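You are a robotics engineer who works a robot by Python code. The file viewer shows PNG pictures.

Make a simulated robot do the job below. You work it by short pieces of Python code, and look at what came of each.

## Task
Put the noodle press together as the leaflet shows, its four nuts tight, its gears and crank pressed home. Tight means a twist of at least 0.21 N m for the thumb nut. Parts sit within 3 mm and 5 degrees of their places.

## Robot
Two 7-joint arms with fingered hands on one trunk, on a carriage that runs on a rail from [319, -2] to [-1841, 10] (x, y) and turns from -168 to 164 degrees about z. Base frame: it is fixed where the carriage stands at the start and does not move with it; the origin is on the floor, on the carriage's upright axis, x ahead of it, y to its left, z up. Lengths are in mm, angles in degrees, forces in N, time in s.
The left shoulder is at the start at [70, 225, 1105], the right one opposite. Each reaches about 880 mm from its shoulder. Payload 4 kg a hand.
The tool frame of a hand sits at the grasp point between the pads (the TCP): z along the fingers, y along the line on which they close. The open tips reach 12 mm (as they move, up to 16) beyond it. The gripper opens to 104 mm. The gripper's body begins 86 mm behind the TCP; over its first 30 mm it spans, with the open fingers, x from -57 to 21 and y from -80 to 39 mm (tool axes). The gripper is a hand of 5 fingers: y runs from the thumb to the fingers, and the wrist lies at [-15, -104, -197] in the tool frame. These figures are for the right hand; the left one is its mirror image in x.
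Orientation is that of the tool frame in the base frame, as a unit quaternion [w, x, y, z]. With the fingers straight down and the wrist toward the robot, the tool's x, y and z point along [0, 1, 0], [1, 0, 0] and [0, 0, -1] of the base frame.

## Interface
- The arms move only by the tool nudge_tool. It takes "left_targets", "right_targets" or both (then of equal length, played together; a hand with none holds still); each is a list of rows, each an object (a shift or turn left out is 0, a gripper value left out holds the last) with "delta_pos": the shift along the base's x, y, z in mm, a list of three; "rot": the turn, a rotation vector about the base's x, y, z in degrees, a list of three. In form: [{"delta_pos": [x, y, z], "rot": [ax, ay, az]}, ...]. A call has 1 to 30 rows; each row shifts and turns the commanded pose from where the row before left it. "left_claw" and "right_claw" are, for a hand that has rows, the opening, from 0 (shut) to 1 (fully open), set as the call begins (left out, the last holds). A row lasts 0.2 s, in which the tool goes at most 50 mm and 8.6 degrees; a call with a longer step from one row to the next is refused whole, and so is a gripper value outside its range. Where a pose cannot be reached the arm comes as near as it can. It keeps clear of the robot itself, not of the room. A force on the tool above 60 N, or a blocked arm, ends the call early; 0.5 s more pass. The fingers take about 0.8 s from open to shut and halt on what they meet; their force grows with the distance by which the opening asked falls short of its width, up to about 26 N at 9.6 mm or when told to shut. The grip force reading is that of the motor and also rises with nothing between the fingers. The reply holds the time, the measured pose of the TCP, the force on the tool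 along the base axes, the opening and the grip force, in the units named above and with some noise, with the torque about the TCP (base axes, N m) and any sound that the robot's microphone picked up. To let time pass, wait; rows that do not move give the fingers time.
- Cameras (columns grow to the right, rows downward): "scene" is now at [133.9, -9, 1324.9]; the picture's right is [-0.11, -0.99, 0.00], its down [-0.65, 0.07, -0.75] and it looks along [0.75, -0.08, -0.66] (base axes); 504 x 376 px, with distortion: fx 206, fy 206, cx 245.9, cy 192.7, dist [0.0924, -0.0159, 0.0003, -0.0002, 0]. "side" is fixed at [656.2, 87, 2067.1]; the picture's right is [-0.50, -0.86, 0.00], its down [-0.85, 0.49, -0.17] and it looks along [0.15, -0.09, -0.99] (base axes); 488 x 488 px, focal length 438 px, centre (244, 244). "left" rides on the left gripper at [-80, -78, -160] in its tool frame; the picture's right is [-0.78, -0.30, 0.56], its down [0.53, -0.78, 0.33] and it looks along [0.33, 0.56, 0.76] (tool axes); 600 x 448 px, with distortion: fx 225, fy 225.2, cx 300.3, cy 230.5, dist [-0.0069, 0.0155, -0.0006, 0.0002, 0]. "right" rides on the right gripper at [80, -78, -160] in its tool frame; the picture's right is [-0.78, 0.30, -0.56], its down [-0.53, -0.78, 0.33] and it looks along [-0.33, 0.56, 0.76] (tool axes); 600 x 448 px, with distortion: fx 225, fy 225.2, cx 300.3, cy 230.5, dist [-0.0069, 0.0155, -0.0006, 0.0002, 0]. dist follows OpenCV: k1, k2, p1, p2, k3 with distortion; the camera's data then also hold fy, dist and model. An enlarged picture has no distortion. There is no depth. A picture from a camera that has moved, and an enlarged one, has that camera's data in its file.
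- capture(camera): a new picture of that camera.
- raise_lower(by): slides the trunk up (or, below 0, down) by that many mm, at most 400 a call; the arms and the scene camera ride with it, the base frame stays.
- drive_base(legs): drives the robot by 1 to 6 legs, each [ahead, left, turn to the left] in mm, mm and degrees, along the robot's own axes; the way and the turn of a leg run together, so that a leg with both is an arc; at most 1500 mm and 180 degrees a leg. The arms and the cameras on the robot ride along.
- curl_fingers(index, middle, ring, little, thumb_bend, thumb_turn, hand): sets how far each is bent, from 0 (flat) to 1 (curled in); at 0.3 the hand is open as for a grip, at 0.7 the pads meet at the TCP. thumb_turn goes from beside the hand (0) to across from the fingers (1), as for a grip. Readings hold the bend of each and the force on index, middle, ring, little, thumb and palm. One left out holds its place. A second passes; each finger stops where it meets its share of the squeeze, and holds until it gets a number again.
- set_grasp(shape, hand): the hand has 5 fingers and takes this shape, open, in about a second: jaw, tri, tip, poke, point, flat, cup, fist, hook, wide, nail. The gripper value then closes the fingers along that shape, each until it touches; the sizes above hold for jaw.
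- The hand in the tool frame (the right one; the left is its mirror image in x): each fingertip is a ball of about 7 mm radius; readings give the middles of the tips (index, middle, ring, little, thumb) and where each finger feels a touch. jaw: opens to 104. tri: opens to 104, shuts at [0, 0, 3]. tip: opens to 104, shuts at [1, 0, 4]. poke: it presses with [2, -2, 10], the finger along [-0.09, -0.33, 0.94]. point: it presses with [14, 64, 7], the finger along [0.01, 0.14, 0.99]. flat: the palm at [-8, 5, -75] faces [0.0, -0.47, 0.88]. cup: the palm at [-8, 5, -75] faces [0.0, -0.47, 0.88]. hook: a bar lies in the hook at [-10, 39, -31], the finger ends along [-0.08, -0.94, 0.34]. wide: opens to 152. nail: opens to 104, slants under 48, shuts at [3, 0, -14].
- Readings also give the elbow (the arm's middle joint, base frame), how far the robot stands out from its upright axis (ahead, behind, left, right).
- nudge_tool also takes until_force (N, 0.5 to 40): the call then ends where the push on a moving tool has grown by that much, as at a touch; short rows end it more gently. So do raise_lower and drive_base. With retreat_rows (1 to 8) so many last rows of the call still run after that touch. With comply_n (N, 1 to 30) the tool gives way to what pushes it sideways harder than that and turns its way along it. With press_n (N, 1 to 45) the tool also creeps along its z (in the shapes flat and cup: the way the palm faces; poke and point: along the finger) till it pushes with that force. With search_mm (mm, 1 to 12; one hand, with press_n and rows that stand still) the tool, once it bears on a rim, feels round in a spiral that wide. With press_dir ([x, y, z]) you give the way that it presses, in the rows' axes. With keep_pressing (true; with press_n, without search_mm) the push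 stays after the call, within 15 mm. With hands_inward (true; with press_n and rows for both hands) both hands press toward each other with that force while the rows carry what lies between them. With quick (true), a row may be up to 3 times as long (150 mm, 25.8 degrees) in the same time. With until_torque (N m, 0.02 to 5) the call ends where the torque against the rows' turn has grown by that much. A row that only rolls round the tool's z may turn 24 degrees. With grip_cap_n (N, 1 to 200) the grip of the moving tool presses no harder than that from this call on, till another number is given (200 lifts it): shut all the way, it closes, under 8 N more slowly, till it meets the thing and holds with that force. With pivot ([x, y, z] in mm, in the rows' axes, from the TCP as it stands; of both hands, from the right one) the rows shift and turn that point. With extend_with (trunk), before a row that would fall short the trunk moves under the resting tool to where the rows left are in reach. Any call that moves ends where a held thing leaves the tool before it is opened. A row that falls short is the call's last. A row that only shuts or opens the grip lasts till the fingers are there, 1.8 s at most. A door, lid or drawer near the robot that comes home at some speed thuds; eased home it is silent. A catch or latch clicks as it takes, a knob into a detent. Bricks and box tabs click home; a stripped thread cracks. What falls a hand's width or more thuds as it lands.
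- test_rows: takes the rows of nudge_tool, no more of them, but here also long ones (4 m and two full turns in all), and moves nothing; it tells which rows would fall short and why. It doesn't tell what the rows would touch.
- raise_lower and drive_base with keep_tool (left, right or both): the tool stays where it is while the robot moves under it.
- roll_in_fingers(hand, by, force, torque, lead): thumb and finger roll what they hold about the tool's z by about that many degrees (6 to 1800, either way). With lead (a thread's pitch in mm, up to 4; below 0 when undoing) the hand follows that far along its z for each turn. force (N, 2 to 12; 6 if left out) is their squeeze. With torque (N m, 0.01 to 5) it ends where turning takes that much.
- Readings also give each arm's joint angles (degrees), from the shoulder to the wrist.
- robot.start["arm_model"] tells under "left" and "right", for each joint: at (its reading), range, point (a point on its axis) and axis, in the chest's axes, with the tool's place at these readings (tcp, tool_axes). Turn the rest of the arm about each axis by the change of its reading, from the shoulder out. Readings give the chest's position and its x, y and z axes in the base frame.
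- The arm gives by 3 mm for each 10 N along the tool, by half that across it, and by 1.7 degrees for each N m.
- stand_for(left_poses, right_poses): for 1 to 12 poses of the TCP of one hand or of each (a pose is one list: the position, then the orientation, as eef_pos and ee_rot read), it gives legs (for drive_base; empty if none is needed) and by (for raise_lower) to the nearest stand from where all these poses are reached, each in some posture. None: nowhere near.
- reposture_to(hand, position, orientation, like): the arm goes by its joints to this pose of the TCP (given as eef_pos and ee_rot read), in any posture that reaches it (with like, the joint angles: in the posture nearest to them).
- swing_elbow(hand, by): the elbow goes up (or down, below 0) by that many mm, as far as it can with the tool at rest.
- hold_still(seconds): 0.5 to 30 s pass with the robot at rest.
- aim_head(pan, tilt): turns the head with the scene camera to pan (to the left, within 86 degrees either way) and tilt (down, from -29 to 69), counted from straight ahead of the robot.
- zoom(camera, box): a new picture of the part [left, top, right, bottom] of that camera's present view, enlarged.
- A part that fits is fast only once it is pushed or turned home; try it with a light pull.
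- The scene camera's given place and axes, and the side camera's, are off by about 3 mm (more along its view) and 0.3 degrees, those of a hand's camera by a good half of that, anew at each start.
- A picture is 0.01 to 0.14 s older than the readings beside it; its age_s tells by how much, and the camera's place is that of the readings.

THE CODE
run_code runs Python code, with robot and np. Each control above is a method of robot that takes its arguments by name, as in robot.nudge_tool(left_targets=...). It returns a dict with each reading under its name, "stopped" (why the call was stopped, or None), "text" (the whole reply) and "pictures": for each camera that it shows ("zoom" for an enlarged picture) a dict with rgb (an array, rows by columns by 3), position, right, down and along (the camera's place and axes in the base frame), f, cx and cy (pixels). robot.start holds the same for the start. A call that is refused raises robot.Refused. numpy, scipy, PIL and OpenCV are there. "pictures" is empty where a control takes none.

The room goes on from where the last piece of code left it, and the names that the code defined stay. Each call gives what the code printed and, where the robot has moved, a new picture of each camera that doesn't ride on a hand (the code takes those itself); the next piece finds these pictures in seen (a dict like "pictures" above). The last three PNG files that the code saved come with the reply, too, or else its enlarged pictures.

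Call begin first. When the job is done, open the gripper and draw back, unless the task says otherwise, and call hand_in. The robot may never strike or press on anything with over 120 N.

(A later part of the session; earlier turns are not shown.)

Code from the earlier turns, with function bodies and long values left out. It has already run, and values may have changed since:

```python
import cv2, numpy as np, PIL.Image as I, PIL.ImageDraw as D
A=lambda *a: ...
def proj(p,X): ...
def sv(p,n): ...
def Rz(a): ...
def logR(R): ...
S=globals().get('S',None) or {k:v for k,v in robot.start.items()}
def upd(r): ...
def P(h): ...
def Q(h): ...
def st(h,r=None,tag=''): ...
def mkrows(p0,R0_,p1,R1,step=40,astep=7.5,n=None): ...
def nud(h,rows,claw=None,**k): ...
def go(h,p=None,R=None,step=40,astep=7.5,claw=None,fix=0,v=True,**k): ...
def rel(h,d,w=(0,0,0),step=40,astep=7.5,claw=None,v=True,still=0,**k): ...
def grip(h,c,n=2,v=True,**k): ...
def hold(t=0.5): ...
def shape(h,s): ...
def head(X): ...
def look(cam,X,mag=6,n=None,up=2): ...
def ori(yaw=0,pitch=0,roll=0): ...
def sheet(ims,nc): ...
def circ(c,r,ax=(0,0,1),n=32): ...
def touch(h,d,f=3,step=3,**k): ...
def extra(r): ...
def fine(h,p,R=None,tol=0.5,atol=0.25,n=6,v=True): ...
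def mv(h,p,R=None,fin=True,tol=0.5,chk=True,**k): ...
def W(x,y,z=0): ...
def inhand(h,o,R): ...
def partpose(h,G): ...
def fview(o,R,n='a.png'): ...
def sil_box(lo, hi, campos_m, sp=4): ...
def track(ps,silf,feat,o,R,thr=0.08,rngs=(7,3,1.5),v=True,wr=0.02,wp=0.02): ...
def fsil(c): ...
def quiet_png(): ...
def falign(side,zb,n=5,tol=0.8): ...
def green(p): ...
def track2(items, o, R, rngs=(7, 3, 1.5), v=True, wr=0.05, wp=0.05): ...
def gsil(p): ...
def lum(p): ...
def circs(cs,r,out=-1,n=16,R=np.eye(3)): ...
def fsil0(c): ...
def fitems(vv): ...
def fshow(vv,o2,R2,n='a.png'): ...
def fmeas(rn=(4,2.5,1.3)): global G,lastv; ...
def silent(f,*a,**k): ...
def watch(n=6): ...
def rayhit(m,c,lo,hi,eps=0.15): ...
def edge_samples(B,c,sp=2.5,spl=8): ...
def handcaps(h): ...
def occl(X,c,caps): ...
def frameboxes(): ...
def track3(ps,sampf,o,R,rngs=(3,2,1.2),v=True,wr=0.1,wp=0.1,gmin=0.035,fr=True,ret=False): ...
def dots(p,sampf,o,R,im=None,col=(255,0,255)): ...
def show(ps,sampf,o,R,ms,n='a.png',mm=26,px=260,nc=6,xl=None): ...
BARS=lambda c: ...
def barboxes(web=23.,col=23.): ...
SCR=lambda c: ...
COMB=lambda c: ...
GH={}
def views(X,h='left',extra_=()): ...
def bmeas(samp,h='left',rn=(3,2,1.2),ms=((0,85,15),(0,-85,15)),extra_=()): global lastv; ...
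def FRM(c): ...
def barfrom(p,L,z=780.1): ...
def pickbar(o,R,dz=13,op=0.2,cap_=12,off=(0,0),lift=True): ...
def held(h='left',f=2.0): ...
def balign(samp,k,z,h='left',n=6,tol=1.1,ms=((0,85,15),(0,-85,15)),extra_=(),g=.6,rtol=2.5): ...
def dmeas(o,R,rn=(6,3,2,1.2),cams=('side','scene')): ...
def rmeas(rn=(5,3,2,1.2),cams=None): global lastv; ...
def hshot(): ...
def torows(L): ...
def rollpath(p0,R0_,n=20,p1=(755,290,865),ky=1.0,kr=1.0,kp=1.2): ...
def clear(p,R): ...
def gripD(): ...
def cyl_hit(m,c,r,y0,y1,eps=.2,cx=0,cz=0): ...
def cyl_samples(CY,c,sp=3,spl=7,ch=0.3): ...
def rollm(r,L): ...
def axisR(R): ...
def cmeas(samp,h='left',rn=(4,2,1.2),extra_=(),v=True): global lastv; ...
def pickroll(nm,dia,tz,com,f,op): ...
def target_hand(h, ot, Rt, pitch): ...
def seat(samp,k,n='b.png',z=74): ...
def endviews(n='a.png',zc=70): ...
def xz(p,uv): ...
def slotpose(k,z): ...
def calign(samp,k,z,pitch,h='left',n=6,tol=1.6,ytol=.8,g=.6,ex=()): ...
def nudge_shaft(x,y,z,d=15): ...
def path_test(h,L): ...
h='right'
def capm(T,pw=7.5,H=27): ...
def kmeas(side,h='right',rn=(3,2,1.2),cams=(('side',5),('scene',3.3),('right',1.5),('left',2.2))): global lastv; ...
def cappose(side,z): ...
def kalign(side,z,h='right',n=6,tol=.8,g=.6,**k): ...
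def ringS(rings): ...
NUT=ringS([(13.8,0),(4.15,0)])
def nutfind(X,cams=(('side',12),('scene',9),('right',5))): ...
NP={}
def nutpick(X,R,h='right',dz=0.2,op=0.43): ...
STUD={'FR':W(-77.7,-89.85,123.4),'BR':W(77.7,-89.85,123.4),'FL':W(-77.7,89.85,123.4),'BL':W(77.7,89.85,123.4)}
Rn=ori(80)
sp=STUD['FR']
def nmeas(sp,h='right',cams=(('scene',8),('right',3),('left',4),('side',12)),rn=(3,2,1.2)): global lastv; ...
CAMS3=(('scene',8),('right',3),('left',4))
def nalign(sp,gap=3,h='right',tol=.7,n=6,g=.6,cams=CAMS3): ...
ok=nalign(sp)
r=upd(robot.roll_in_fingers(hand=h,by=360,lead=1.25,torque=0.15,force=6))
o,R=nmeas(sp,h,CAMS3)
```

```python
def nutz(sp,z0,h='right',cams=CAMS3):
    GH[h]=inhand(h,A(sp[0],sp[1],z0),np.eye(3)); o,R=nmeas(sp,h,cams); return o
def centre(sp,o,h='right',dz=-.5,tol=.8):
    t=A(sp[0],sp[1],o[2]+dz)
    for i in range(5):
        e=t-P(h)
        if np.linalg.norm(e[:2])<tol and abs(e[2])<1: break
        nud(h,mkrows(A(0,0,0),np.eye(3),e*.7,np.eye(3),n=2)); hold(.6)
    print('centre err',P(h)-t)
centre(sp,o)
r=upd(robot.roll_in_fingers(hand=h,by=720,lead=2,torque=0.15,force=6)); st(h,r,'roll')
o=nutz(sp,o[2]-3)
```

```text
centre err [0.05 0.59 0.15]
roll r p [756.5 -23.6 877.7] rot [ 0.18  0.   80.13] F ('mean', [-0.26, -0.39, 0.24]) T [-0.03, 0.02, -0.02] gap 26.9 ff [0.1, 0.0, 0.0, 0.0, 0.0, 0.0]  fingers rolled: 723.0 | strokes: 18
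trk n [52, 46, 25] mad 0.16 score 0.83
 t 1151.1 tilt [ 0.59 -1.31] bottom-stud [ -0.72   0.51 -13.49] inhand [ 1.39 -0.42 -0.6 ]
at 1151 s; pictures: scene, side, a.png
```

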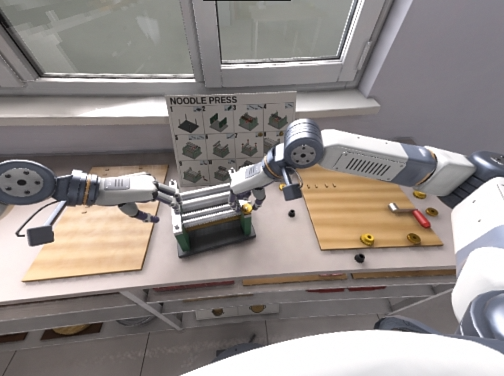

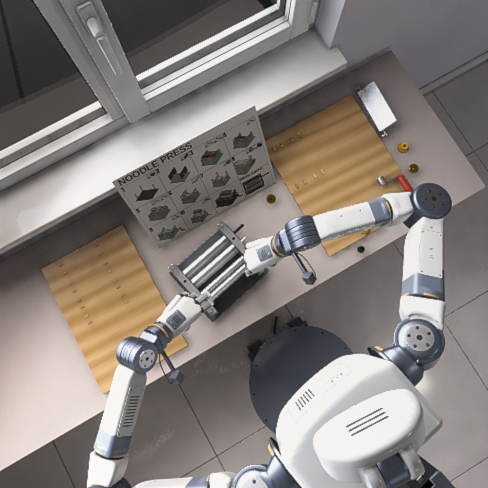

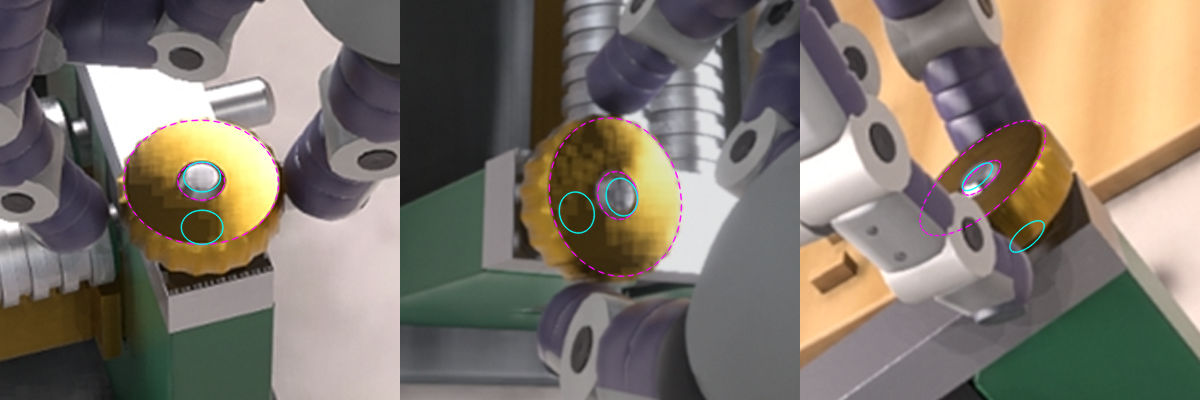

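```python
r=upd(robot.roll_in_fingers(hand=h,by=1100,lead=1.25,torque=0.3,force=8)); st(h,r,'roll'); print({k:v for k,v in r.items() if not k.startswith(('left','right','chest','pictures','text'))})
o=nutz(sp,o[2]-2)
```

```text
roll r p [754.7 -22.5 873.6] rot [ 0.26 -0.09 79.9 ] F ('mean', [-0.13, -0.71, -0.02]) T [0.03, -0.01, 0.02] gap 29.1 ff [0.1, 0.1, 0.1, 0.0, 0.1, 0.0]  fingers rolled: 948.0 | strokes: 30
{'stopped': None, 't': 1212.5, 'trunk travel left (down, up)': [-600.0, 340.0], 'robot x, y, heading': [307.9, -3.1, 10.3], 'stands out': [511.0, 2352.0, 580.0, 561.0], 'head pan, tilt': [-14.9, 49.5], 'fingers rolled': 948.0, 'strokes': 30}
trk n [59, 37, 44] mad 0.20 score 0.61
 t 1212.5 tilt [-0.27 -0.91] bottom-stud [ -0.64   0.24 -14.55] inhand [-0.49 -1.38 -3.66]
at 1213 s; pictures: scene, side, a.png
```

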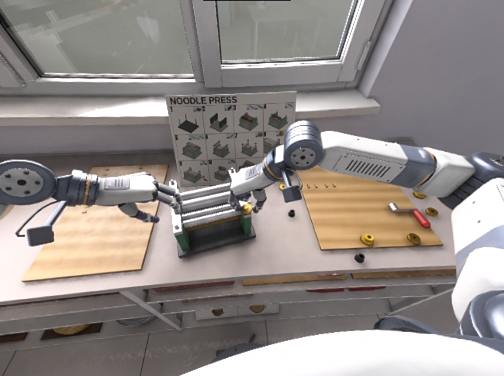

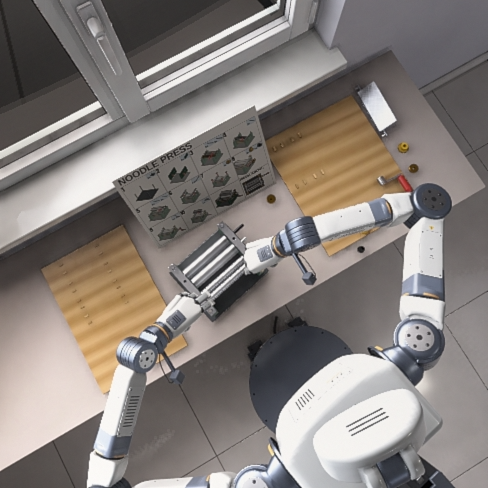

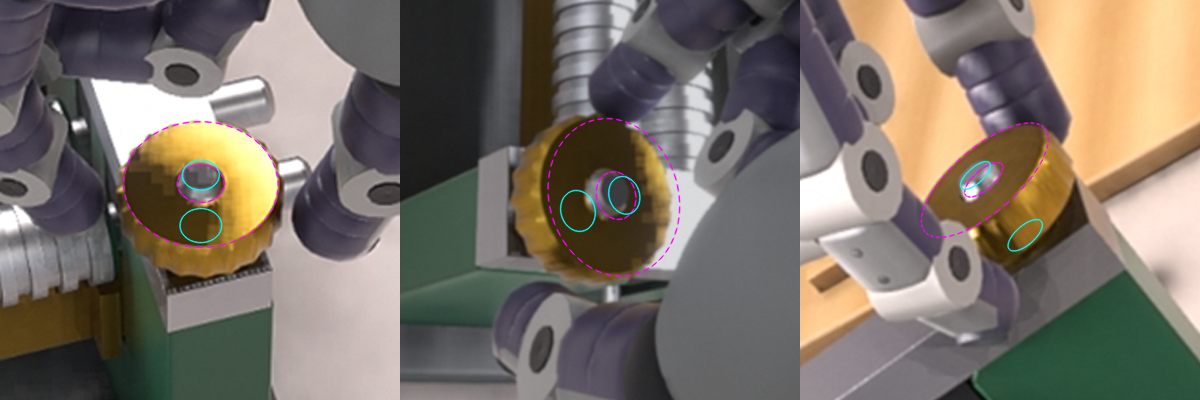

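```python
o=nutz(sp,875.8)
print(o)
a=look('left',sp-A(0,0,10),7,'b.png',1.6)
print(r['text'][:600])
```

```text
trk n [59, 39, 44] mad 0.21 score 0.62
 t 1212.5 tilt [-0.28 -1.01] bottom-stud [ -0.69   0.29 -14.55] inhand [-0.44 -1.36 -3.65]
[754.9  -23.93 877.25]
t: 1212.5
left_eef_pos: [733.9, 168.6, 904.4]
left_ee_rot: [0.173, 0.976, 0.128, 0.024]
left_wrist_force: [0.0, 0.7, 0.3]
left_mean force: [0.02, -0.13, -0.14]
left_torque: [-0.02, -0.05, 0.02]
left_finger_gap: 41.3
left_grasp_force: 0.1
left_shape: tri
left_bend: [0.54, 0.54, 0.95, 0.96, 0.53, 1.0]
left_finger forces: [0.0, 0.0, 0.0, 0.0, 0.1, 0.0]
left_fingertips: [[-8.8, 27.0, 4.1], [9.5, 27.3, 3.0], [25.7, -6.6, -56.1], [35.4, -8.2, -62.0], [-0.8, -28.8, 2.6]]
left_joint angles: [69.6, 59.2, -74.5, 115.5, 116.7, -45.8, -45.7]
left_elbow: [465.9, 540.4, 1046.3]
right_eef_pos: [754.7, -22.5,
at 1213 s; pictures: a.png, b.png
```

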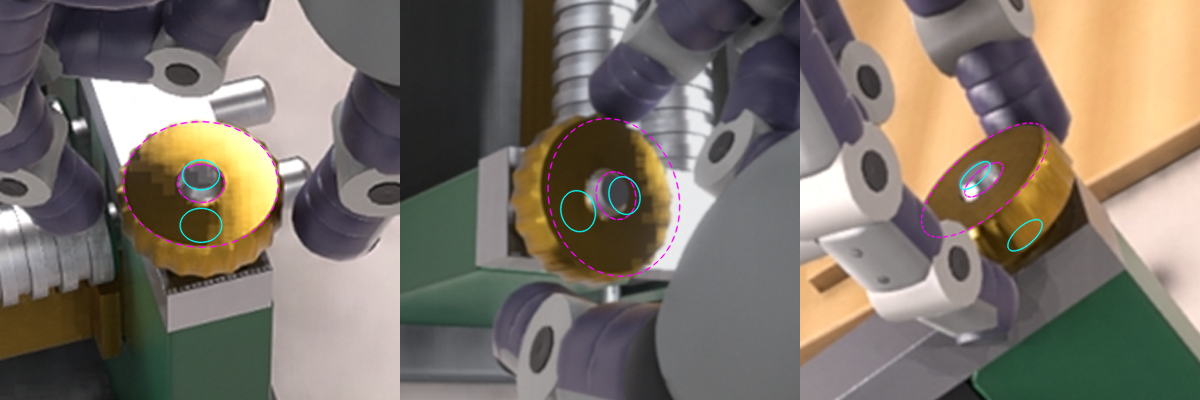

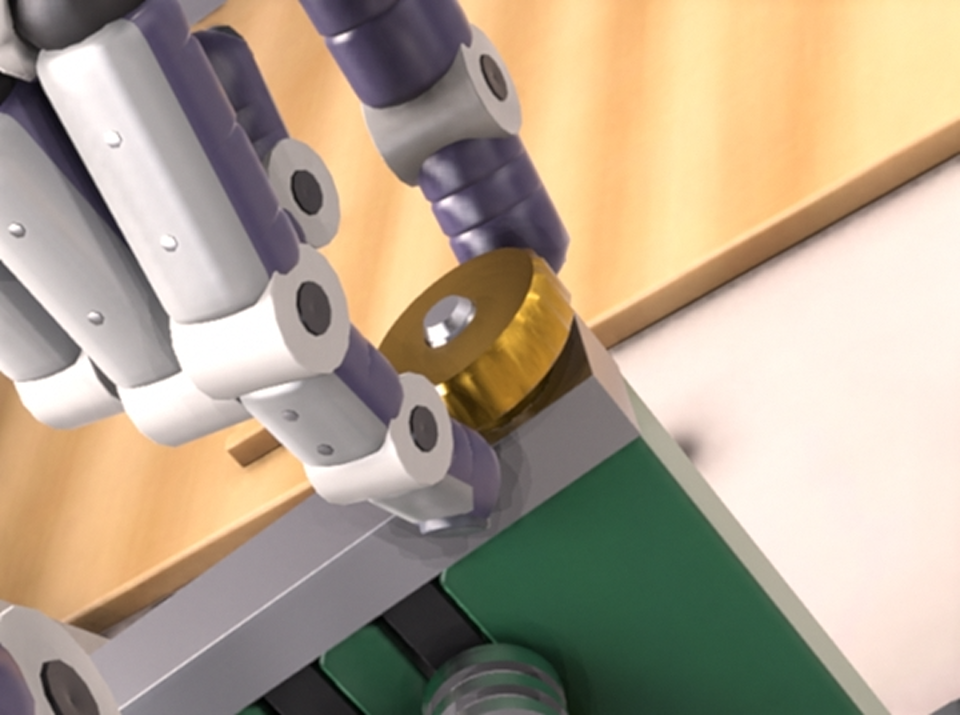

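```python
grip(h,0.36,n=2)
centre(sp,A(0,0,877),dz=-.7)
r=upd(robot.roll_in_fingers(hand=h,by=500,lead=1.25,torque=0.3,force=8)); st(h,r,'roll'); print({k:v for k,v in r.items() if not k.startswith(('left','right','chest','pictures','text'))})
o=nutz(sp,876)
```

```text
grip r p [754.9 -22.4 873.5] rot [ 0.26 -0.09 79.9 ] F ('mean', [0.16, -0.1, 0.11]) T [0.05, 0.02, -0.05] gap 33.5 ff [0.0, 0.0, 0.0, 0.1, 0.0, 0.0]  
centre err [ 1.05  1.49 -0.6 ]
roll r p [750.4 -18.  876.1] rot [ 1.27  0.72 92.63] F ('mean', [-0.3, 0.5, -0.16]) T [0.01, 0.01, 0.02] gap 37.4 ff [0.0, 0.0, 0.0, 0.1, 0.2, 0.0] STOP the twist at the wrist rose to the torque asked for fingers rolled: 281.0 | strokes: 8 | stopped: the twist at the wrist rose to the torque asked for
{'stopped': 'the twist at the wrist rose to the torque asked for', 't': 1278.5, 'trunk travel left (down, up)': [-600.0, 340.0], 'robot x, y, heading': [307.9, -3.1, 10.3], 'stands out': [511.0, 2352.0, 580.0, 553.0], 'head pan, tilt': [-14.9, 49.5], 'fingers rolled': 281.0, 'strokes': 8}
trk n [47, 43, 22] mad 0.16 score 0.84
 t 1278.5 tilt [ 0.18 -0.64] bottom-stud [ -0.09   0.16 -14.95] inhand [-4.9  -6.21 -0.9 ]
at 1279 s; pictures: scene, side, a.png
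```

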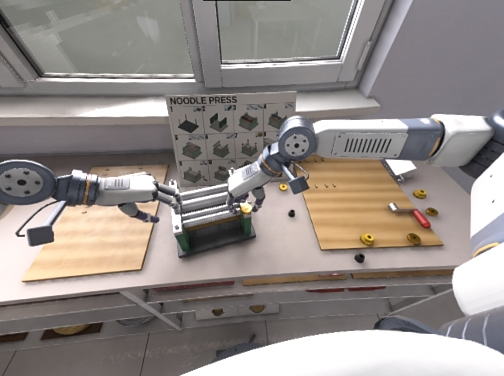

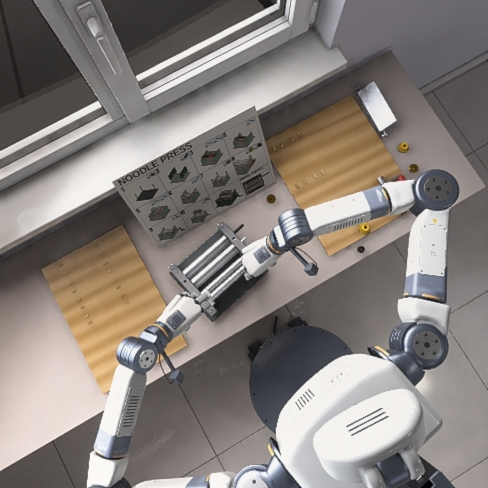

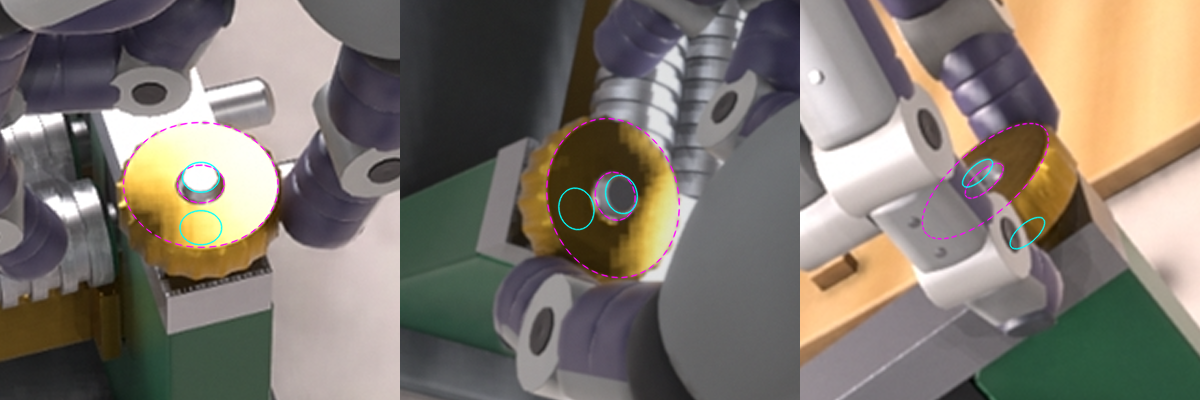

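```python
grip(h,0.45,n=3)
rel(h,(0,0,35),step=10)
shape(h,'tri')
Rn=ori(95)
mv(h,A(sp[0],sp[1],900),Rn,claw=0.42,fin=False)
tp=A(sp[0],sp[1],875.8)
fine(h,tp+A(0,0,24),Rn,tol=.8,n=3)
touch(h,tp-P(h),f=3,step=3); hold(.5); centre(sp,tp,dz=0)
def tz(sp,h='right',n=4):
    L=[]
    for i in range(n):
        r=hold(.5); Fm=A(r[h+'_mean force']); L.append(S[h+'_torque'][2]+np.cross((P(h)-sp)/1000,Fm)[2])
    return np.mean(L),Fm
t0,_=tz(sp); print('zero',t0)
grip(h,0.22,n=6,grip_cap_n=5); print(S['right_touch'])
grip(h,0.12,n=5,grip_cap_n=24); print(S['right_touch'],A(S['right_fingertips'])[[0,1,4]])
print(tz(sp))
v0=look('scene',sp,9,'a.png',1.5)
```

```text
grip r p [750.4 -17.9 876. ] rot [ 1.27  0.72 92.63] F ('mean', [-0.04, 0.1, -0.11]) T [0.03, 0.01, -0.02] gap 46.4 ff [0.0, 0.0, 0.0, 0.0, 0.0, 0.0]  
rel r p [749.8 -19.2 912. ] rot [ 1.27  0.72 92.52] F [-0.1  0.3  0.4] T [0.0, 0.03, -0.01] gap 46.4 ff [0.0, 0.1, 0.1, 0.0, 0.0, 0.0]  
tri r p [749.9 -19.1 911.8] rot [ 1.27  0.72 92.63] F [0.  1.2 0.2] T [-0.03, -0.06, -0.01] gap 94.6 ff [0.0, 0.0, 0.0, 0.0, 0.0, 0.1]  
go err 1.8/0.5 r p [756.2 -22.4 899.4] rot [ 0.46 -0.09 94.7 ] F [-0.2 -0.2  0.1] T [0.02, -0.01, 0.0] gap 65.3 ff [0.0, 0.0, 0.0, 0.0, 0.0, 0.1]  
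fine 2 err [-1.35  0.99  1.2 ]/0.33 r p [754.3 -23.  901. ] rot [ 0.36  0.   95.04] F [ 0.3 -1.1  0.1] T [-0.02, -0.02, -0.01] gap 43.2 ff [0.1, 0.0, 0.0, 0.0, 0.1, 0.1]  
touch r p [757.  -24.1 875.7] rot [ 0.36  0.   95.04] F [0.4 0.4 0.1] T [-0.03, -0.01, 0.01] gap 42.8 ff [0.0, 0.0, 0.0, 0.0, 0.1, 0.1]  
centre err [-0.45  0.59 -0.2 ]
zero -0.010092745548718312
grip r p [755.3 -23.7 875. ] rot [ 0.36  0.   95.04] F ('mean', [-0.14, -1.3, 0.1]) T [0.04, 0.0, 0.05] gap 26.0 ff [0.1, 0.3, 0.0, 0.0, 2.9, 0.1]  
[None, [-7.9, 12.7, 4.0], None, None, [-1.3, -14.3, 3.0]]
grip r p [754.7 -23.9 874.9] rot [ 0.36  0.   95.04] F ('mean', [-1.06, -2.62, -0.12]) T [-0.01, 0.01, 0.02] gap 21.1 ff [9.2, 10.4, 0.1, 0.0, 21.5, 0.0]  
[[6.4, 13.1, 3.7], [-7.7, 12.7, 3.0], None, None, [-1.6, -14.2, 2.7]] [[  7.7  17.2   2.9]
 [-10.4  16.3   2.7]
 [  1.2 -19.2   2.6]]
(np.float64(-0.0323697888093059), array([-1.48, -3.18, -0.06]))
at 1297 s; pictures: scene, side, a.png
```

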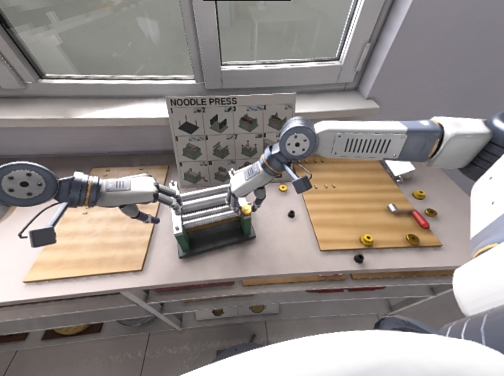

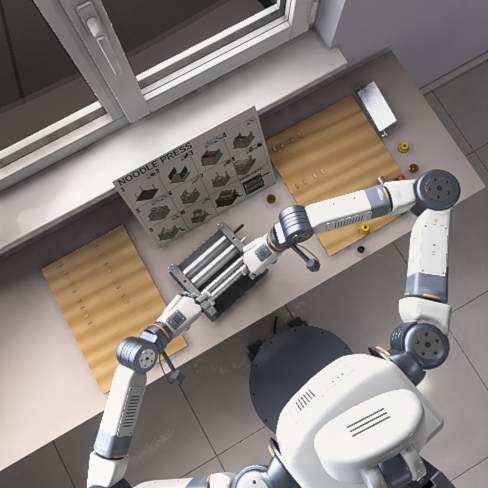

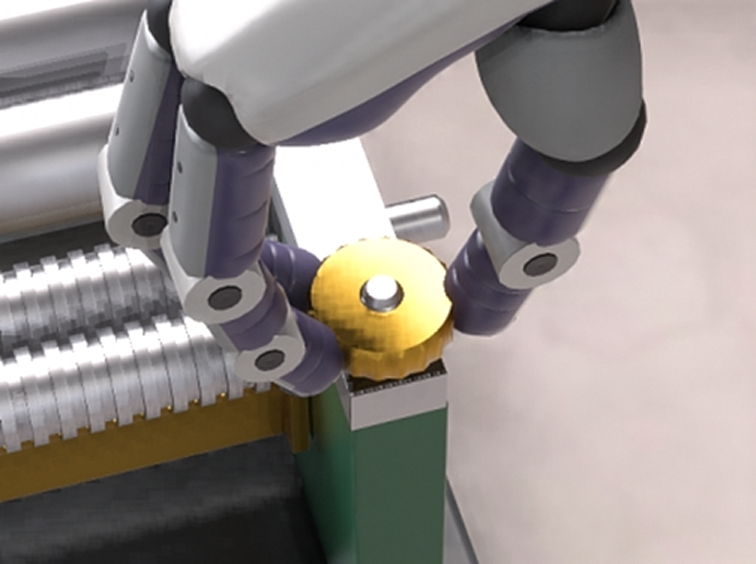

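```python
def yawof(h='right'): 
    y=Q(h)[:,1]; return np.degrees(np.arctan2(y[1],y[0]))
def twist(sp,h='right',tgt=.27,step=3,n=14):
    for i in range(n):
        piv=A(sp[0],sp[1],P(h)[2])-P(h)
        r=nud(h,mkrows(A(0,0,0),np.eye(3),A(0,0,0),Rz(-step),n=2),pivot=[float(x) for x in piv])
        t,Fm=tz(sp,h,2)
        print(i,'yaw %.1f'%yawof(h),'T %.3f'%t,'F',Fm,'ff',A(S[h+'_finger forces'])[[0,1,4]],A(S[h+'_fingertips'])[[0,1,4],0],r['stopped'],extra(r))
        if t>tgt or r['stopped']: break
    return t
t=twist(sp)
v1=look('scene',sp,9,'a.png',1.5)
```

```text
0 yaw 91.9 T 0.001 F [-1.7  -3.23 -0.19] ff [ 7.2  9.6 19.7] [10.1 -9.2 -0.4] None 
1 yaw 89.3 T 0.081 F [-2.38 -2.85 -0.53] ff [ 7.9  8.8 18.5] [10.1 -9.2 -0.4] None 
2 yaw 86.2 T 0.162 F [-4.26 -3.03  0.19] ff [ 9.9 10.1 19.1] [ 8.1 -7.6  0.3] None 
3 yaw 83.5 T 0.191 F [-4.28 -2.45  0.29] ff [10.  10.3 18.4] [ 8.1 -8.5  0.7] None 
4 yaw 80.4 T 0.322 F [-5.64 -2.96  0.65] ff [ 9.4 10.5 19.8] [ 6.8 -9.2  0.7] None
at 1307 s; pictures: scene, side, a.png
```

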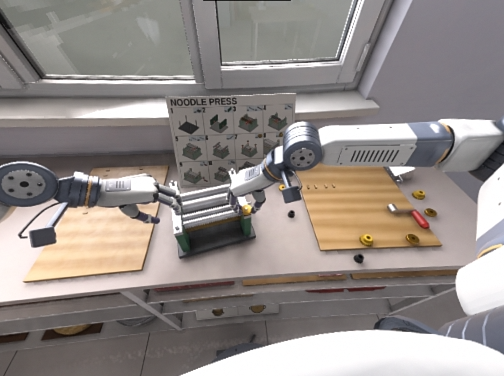

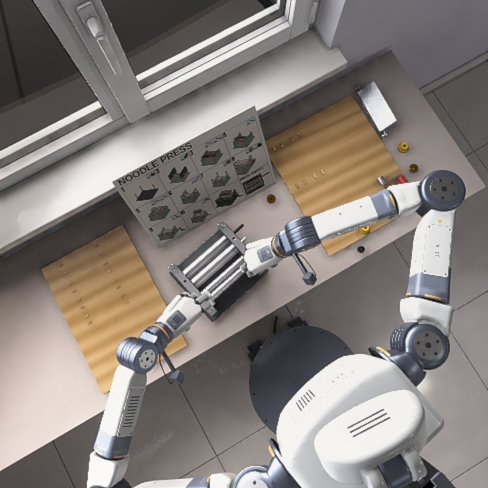

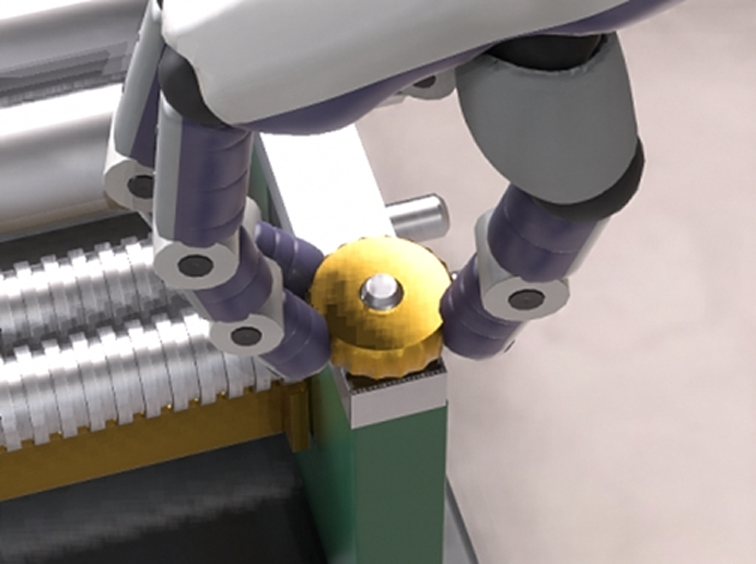

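```python
print(tz(sp,h,8))
def unwrap(p,sp,r=14.6,zs=np.arange(-12,1.5,.1),ztop=876.6):
    a=np.radians(np.arange(100,260,.25)); Z,Aa=np.meshgrid(zs[::-1],a,indexing='ij')
    X=np.stack([sp[0]+r*np.cos(Aa),sp[1]+r*np.sin(Aa),ztop+Z],-1).reshape(-1,3); uv=proj(p,X).reshape(*Z.shape,2).astype('float32')
    return cv2.remap(np.asarray(p['rgb']).astype('uint8'),uv[...,0],uv[...,1],cv2.INTER_CUBIC)
sv(cv2.resize(np.vstack([unwrap(v0,sp),unwrap(v1,sp)]),None,fx=2,fy=2),'a.png')
```

```text
(np.float64(0.2700829572820759), array([-5.48, -2.92,  0.1 ]))
at 1311 s; pictures: scene, side, a.png
```

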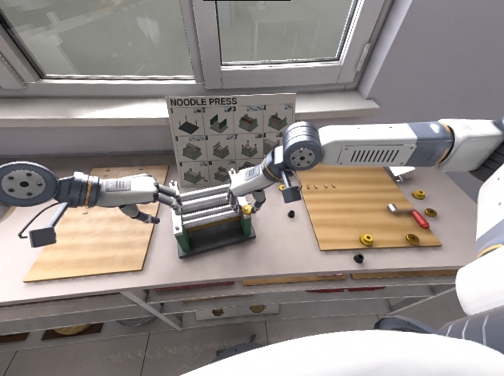

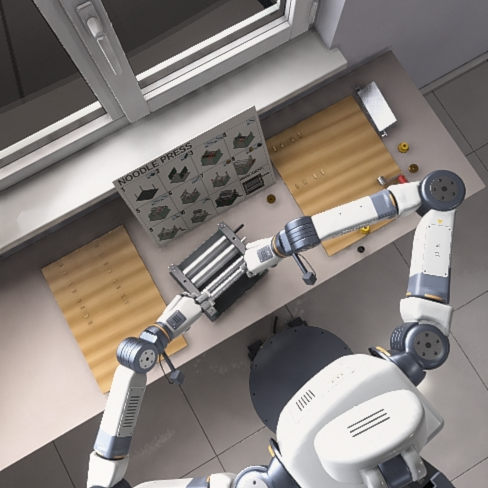

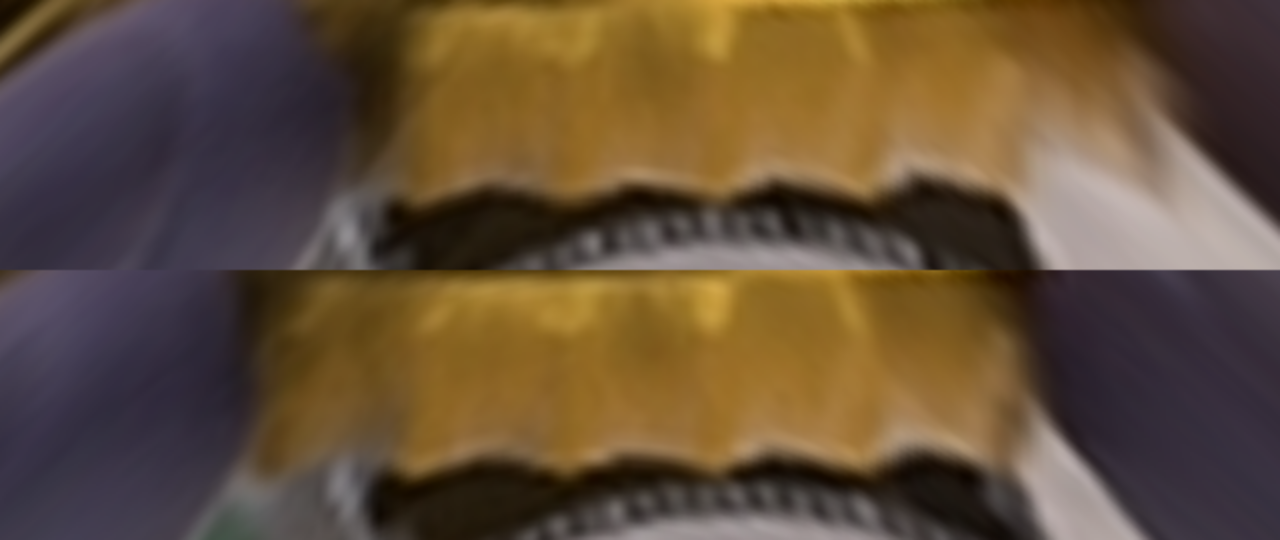

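```python
def nutgrab(X,h='right'):
    grip(h,0.235,n=7,grip_cap_n=4,v=False)
    grip(h,0.20,n=3,grip_cap_n=8); print(A(S[h+'_fingertips'])[[0,4]],S[h+'_touch'])
    held(h,1.5)
    GH[h]=inhand(h,A(P(h)[0],P(h)[1],X[2]),np.eye(3))
    r=rel(h,(0,0,24),step=8); hold(.5); held(h,1.5)
    o,R=partpose(h,GH[h])
    vv=[look('scene',o,8,None,1.3),look(h,o,3,None,1.2)]
    o,R=track3(vv,NUT,o,R,fr=False,wr=.05); GH[h]=inhand(h,o,R); print(o,logR(R),GH[h][0])
    sv(sheet([dots(v,NUT,o,R) for v in vv],2),'a.png')
grip(h,0.45,n=4,grip_cap_n=8)
rel(h,(0,0,50),step=12)
shape(h,'tip')
mv(h,A(860,-150,930),ori(90),fin=False,claw=.43)
head(NP[0])
pp=nutpick(NP[0],ori(90),dz=0.2)
if np.linalg.norm(P(h)-pp)<2.2: nutgrab(NP[0])
```

```text
grip r p [751.8 -23.2 875. ] rot [ 0.26  0.09 81.05] F ('mean', [-0.05, -0.19, 0.19]) T [0.02, -0.03, -0.01] gap 47.0 ff [0.1, 0.0, 0.1, 0.0, 0.0, 0.0]  
rel r p [755.7 -23.8 924.6] rot [ 0.   0.  79.9] F [ 0.2 -0.1  0.3] T [0.04, 0.0, -0.02] gap 47.0 ff [0.0, 0.0, 0.0, 0.0, 0.0, 0.0]  
tip r p [755.6 -23.6 925. ] rot [-0.09 -0.09 79.9 ] F [-0.1  1.   0.1] T [-0.01, 0.0, 0.01] gap 99.2 ff [0.0, 0.0, 0.0, 0.0, 0.1, 0.0]  
go err 1.6/0.3 r p [ 860.6 -150.   931.5] rot [ 0.36  0.   90.11] F [-0.1  0.3  0.4] T [0.02, -0.01, -0.01] gap 44.2 ff [0.0, 0.1, 0.1, 0.0, 0.1, 0.0]  
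go err 2.0/0.2 r p [ 928.9 -172.   814.4] rot [ 0.18  0.   90.11] F [ 0.7 -1.1  0.1] T [-0.02, -0.01, 0.01] gap 44.7 ff [0.0, 0.1, 0.0, 0.0, 0.0, 0.0]  
go err 3.3/0.3 r p [ 932.5 -172.8  764.9] rot [-0.18 -0.18 90.11] F [ 0.2 -0.3 -0.6] T [0.04, 0.0, -0.01] gap 44.7 ff [0.1, 0.0, 0.0, 0.1, 0.0, 0.0]  
fine 2 err [2.81 0.73 0.93]/0.16 r p [ 933.  -172.2  768.2] rot [ 0.18  0.   90.  ] F [ 0.1 -0.1  0.4] T [0.0, 0.02, 0.02] gap 44.7 ff [0.0, 0.1, 0.0, 0.1, 0.0, 0.1]  
trk n [59] mad 0.06 score 1.02
hand cam says [0.91 0.23 0.  ]
touch r p [ 928.6 -172.9  751.9] rot [ 0.18  0.   90.  ] F [ 0.9 -0.1 -0.3] T [0.03, 0.02, 0.0] gap 44.7 ff [0.0, 0.0, 0.1, 0.1, 0.0, 0.0]  
fine 3 err [-0.64 -0.28  0.33]/0.23 r p [ 930.  -173.1  753.6] rot [ 0.18  0.18 90.  ] F [-0.1  0.4 -0.3] T [0.01, 0.03, 0.0] gap 44.7 ff [0.1, 0.0, 0.0, 0.0, 0.1, 0.0]  
err [-0.54 -0.28  0.23] [[ 930.08 -143.6   749.3 ]
 [ 929.99 -203.1   751.  ]]
grip r p [ 930.  -173.1  753.3] rot [ 0.18  0.18 90.  ] F ('mean', [-0.02, 0.35, 0.08]) T [0.01, 0.01, -0.02] gap 24.1 ff [6.9, 0.0, 0.1, 0.0, 7.0, 0.0]  
[[ -0.2  19.6   3.8]
 [  0.1 -18.5   4. ]] [[0.8, 14.2, 4.1], None, None, None, [0.0, -12.7, 3.1]]
rel r p [ 930.2 -172.9  777.7] rot [ 0.18  0.18 90.  ] F [ 0.2 -0.7 -0.7] T [0.0, 0.0, 0.01] gap 23.3 ff [6.3, 0.0, 0.0, 0.0, 6.3, 0.0]  
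trk n [45, 37] mad 0.15 score 0.96
[ 929.87 -171.99  777.83] [-0.86 -0.7   0.11] [ 0.33  0.91 -0.53]
at 1333 s; pictures: scene, side, a.png
```

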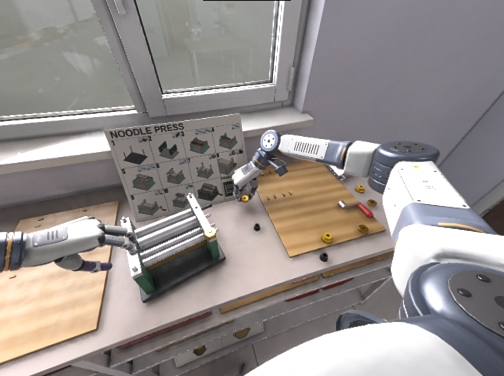

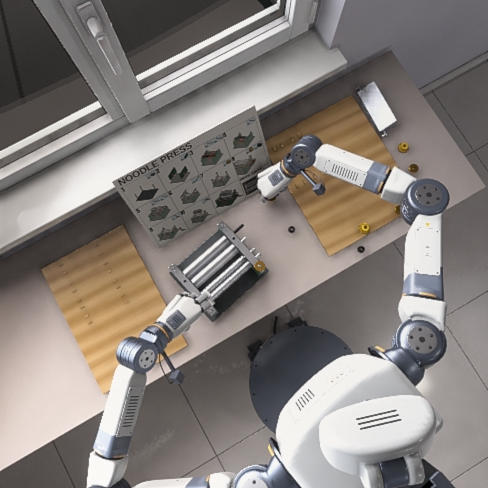

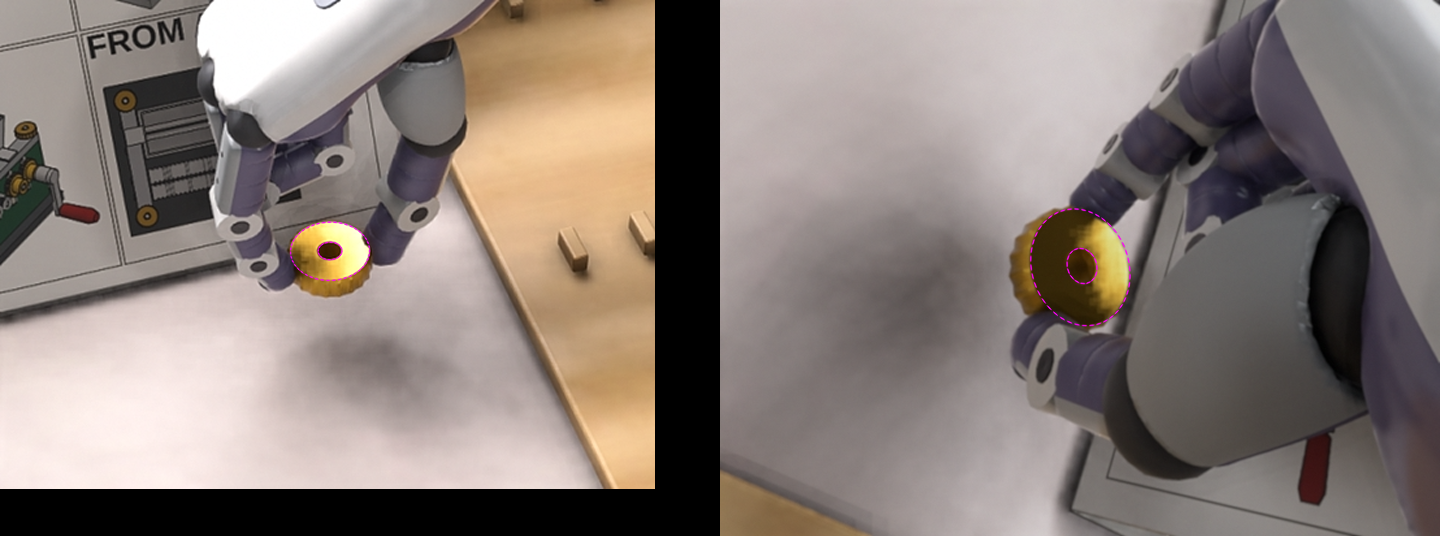

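```python
def nutset(sp,h='right',cams=CAMS3):
    ok=nalign(sp,h=h,cams=cams,tol=.8); print(ok)
    if not ok: return None
    r=touch(h,A(0,0,-18),f=2,step=1.5); r=hold(.6); st(h,r)
    o,R=nmeas(sp,h,cams)
    return o
sp=STUD['BR']; Rn=ori(85)
mv(h,P(h)+A(-20,0,150),Rn,fin=False); held(h,1.5)
mv('left',A(830,210,930),ori(-75,20),fin=False)
mv(h,sp+A(0,0,45),Rn,fin=False); held(h,1.5)
head(sp); hold(.6)
o,R=nmeas(sp,h,CAMS3)
import shutil; shutil.copy('a.png','b.png')
o=nutset(sp)
```

```text
go err 2.5/0.4 r p [ 910.2 -170.5  927.9] rot [-0.18 -0.36 84.96] F [ 0.   0.4 -0.9] T [0.03, -0.01, 0.0] gap 23.6 ff [7.4, 0.0, 0.1, 0.0, 7.2, 0.0]  
go err 0.6/0.2 l p [830.4 210.3 929.6] rot [-13.22 -17.08 -74.35] F [ 0.1 -0.3  0.1] T [-0.02, 0.0, 0.0] gap 41.3 ff [0.1, 0.1, 0.0, 0.1, 0.0, 0.1]  
go err 0.8/0.2 r p [907.    8.2 923.3] rot [-0.18  0.   85.19] F [-0.6 -0.3 -0.6] T [0.0, 0.01, -0.01] gap 24.1 ff [7.3, 0.1, 0.0, 0.1, 7.4, 0.0]  
trk n [45, 38, 33] mad 0.15 score 0.98
 t 1339.0 tilt [-0.32  0.92] bottom-stud [-3.02  0.94 33.86] inhand [ 2.39  0.79 -1.96]
trk n [47, 41, 36] mad 0.14 score 0.95
 t 1339.0 tilt [-0.3   1.15] bottom-stud [-3.04  0.89 33.87] inhand [ 2.4   0.79 -1.97]
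trk n [47, 40, 38] mad 0.17 score 0.73
 t 1341.2 tilt [-0.1   1.26] bottom-stud [ 1.07 -2.02  2.4 ] inhand [ 0.73 -0.56 -2.4 ]
trk n [47, 39, 38] mad 0.24 score 0.77
 t 1342.9 tilt [-0.45  0.82] bottom-stud [ 0.82 -1.43  3.22] inhand [ 2.68  0.77 -1.82]
trk n [48, 39, 38] mad 0.23 score 0.60
 t 1344.6 tilt [-0.8   1.77] bottom-stud [-0.6  -1.13  3.76] inhand [ 2.85  0.47 -2.26]
trk n [46, 39, 38] mad 0.21 score 0.63
 t 1346.5 tilt [-1.3   1.66] bottom-stud [-0.19 -0.98  3.2 ] inhand [ 2.16  0.55 -1.9 ]
trk n [46, 37, 38] mad 0.25 score 0.74
 t 1348.7 tilt [-0.35  0.59] bottom-stud [0.13 0.4  1.97] inhand [ 1.37 -0.05 -2.57]
True
touch r p [909.3   7.9 881.7] rot [-0.18  0.   85.19] F [-0.6  0.2 -1.3] T [0.01, 0.0, -0.02] gap 24.0 ff [7.5, 0.0, 0.0, 0.0, 7.6, 0.0] STOP stopped in row 9 (right hand): the force on the tool changed by as much as was asked; the commanded pose now lies on the row's line, as far along as the tool got 
 r p [909.6   8.2 881.5] rot [-0.18  0.   85.19] F ('mean', [-1.81, -1.31, -0.81]) T [-0.05, 0.03, 0.0] gap 24.0 ff [6.5, 0.1, 0.0, 0.0, 8.7, 0.0]  
trk n [42, 39, 36] mad 0.26 score 0.63
 t 1351.5 tilt [0.13 0.17] bottom-stud [-0.73 -0.5  -8.88] inhand [ 2.58 -0.65 -1.42]
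at 1352 s; pictures: scene, side, b.png, a.png
```

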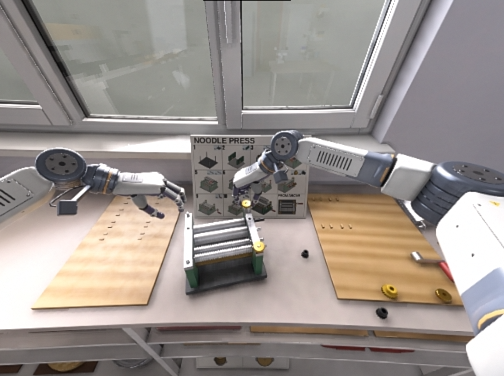

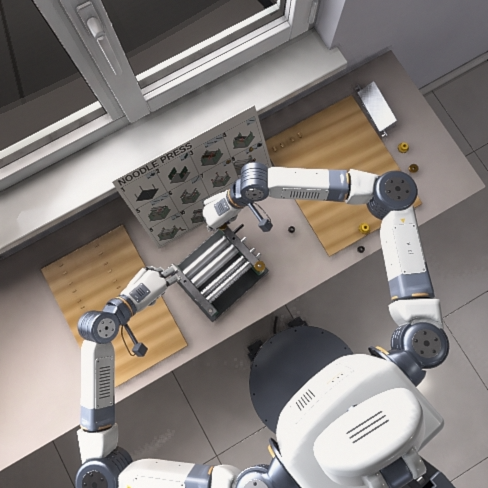

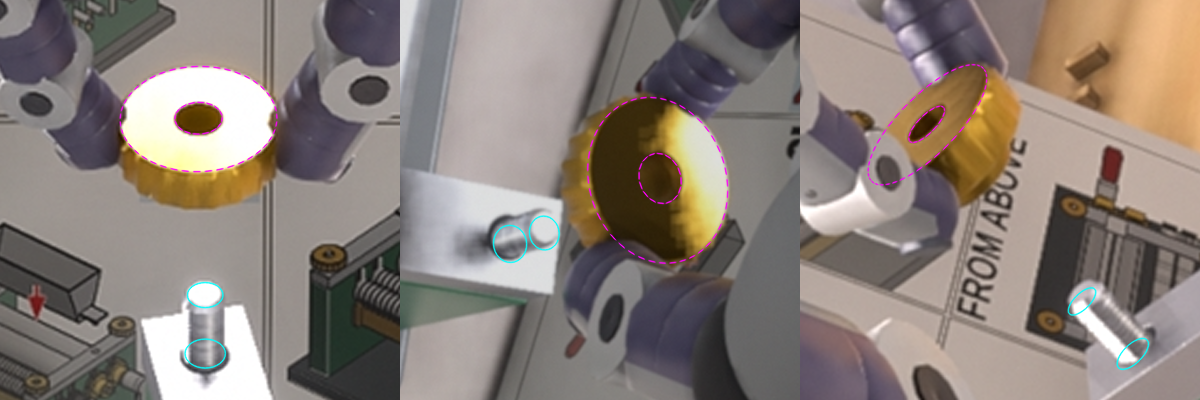

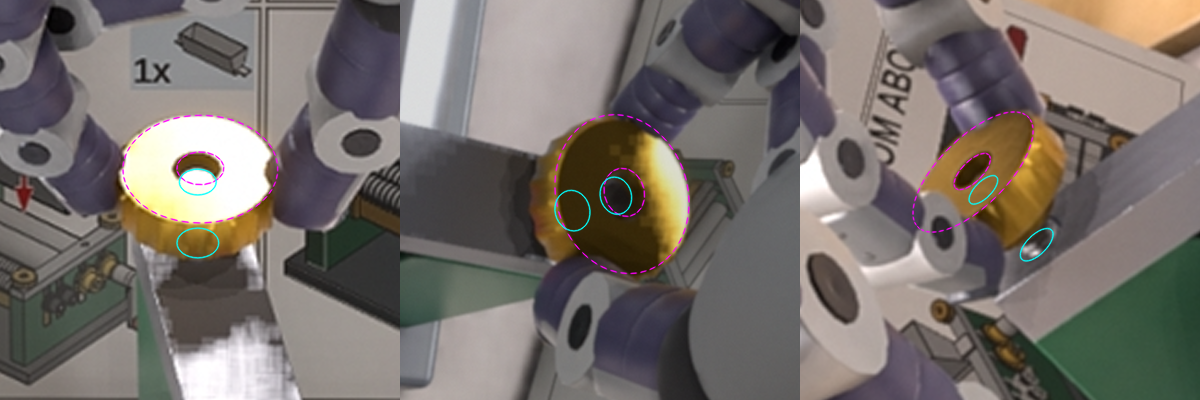

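```python
def rundown(sp,o,h='right',off=A(0,0,0),cams=CAMS3,n=5):
    z=o[2]
    for i in range(n):
        r=upd(robot.roll_in_fingers(hand=h,by=400 if i==0 else 600,lead=1.25,torque=0.09,force=7)); st(h,r,'roll')
        o=nutz(sp,z-r['fingers rolled']/360*1.25,h,cams); z=o[2]
        if r['stopped']: break
        centre(sp+off,o,h,dz=-.8)
    return o,r
o,r=rundown(sp,o,off=A(.7,-.3,0))
```

```text
roll r p [910.3  10.5 880.7] rot [-0.27 -0.09 85.19] F [-0.1  0.6  0.3] T [-0.04, 0.0, 0.03] gap 30.7 ff [0.1, 0.0, 0.0, 0.0, 0.0, 0.0]  fingers rolled: 398.0 | strokes: 10
trk n [52, 47, 36] mad 0.13 score 0.77
 t 1372.0 tilt [-0.3   0.37] bottom-stud [ -1.12   0.06 -10.11] inhand [ 3.62 -2.43 -1.  ]
centre err [0.32 2.06 0.01]
roll r p [908.    8.7 878.9] rot [-0.27 -0.09 85.19] F ('mean', [-0.03, -0.64, 0.22]) T [0.02, 0.02, -0.01] gap 25.7 ff [0.1, 0.1, 0.0, 0.0, 0.1, 0.1]  fingers rolled: 602.0 | strokes: 15
trk n [55, 49, 34] mad 0.27 score 0.67
 t 1410.6 tilt [-0.25  1.05] bottom-stud [ -0.62  -0.34 -13.13] inhand [ 0.95 -0.64  0.23]
centre err [-0.08  0.06  0.43]
roll r p [908.5   7.5 878.1] rot [-0.27 -0.09 85.19] F ('mean', [-0.07, 0.87, 0.19]) T [0.03, -0.01, -0.01] gap 33.6 ff [0.0, 0.0, 0.0, 0.0, 0.0, 0.1] STOP the twist at the wrist rose to the torque asked for fingers rolled: 240.0 | strokes: 6 | stopped: the twist at the wrist rose to the torque asked for
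trk n [52, 34, 42] mad 0.15 score 0.67
 t 1429.3 tilt [-0.35  0.29] bottom-stud [ -1.25   0.07 -13.24] inhand [ 2.22  0.69 -0.47]
at 1429 s; pictures: scene, side, a.png
```

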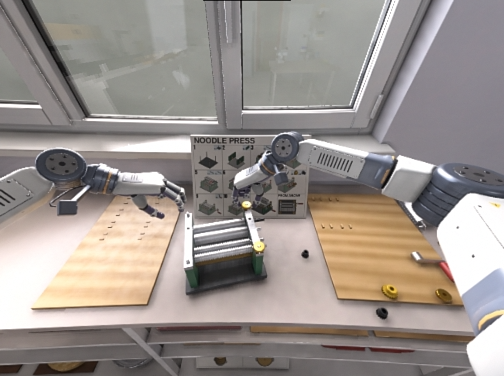

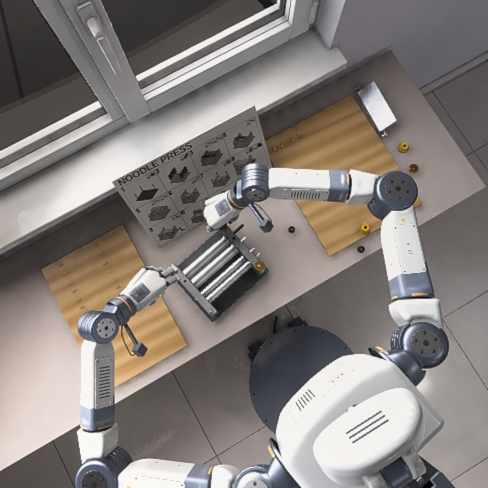

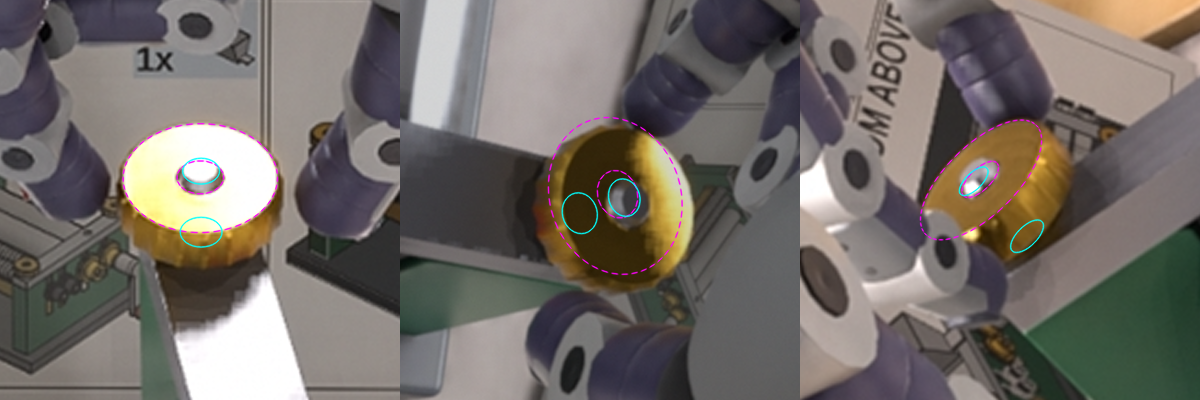

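```python
centre(sp+A(.7,-.3,0),A(0,0,877.6),dz=-.8)
r=upd(robot.roll_in_fingers(hand=h,by=700,lead=1.25,torque=0.14,force=7)); st(h,r,'roll')
o=nutz(sp,877)
```

```text
centre err [-0.38 -0.24 -0.  ]
roll r p [907.5   7.3 873.9] rot [-0.27 -0.09 85.19] F ('mean', [-0.13, 0.88, -0.03]) T [0.01, 0.0, 0.0] gap 28.3 ff [0.1, 0.1, 0.0, 0.1, 0.0, 0.0]  fingers rolled: 699.0 | strokes: 21
trk n [55, 45, 33] mad 0.17 score 0.70
 t 1474.7 tilt [-0.79 -0.24] bottom-stud [ -0.86   0.21 -13.44] inhand [ 0.93  1.01 -4.46]
at 1475 s; pictures: scene, side, a.png
```

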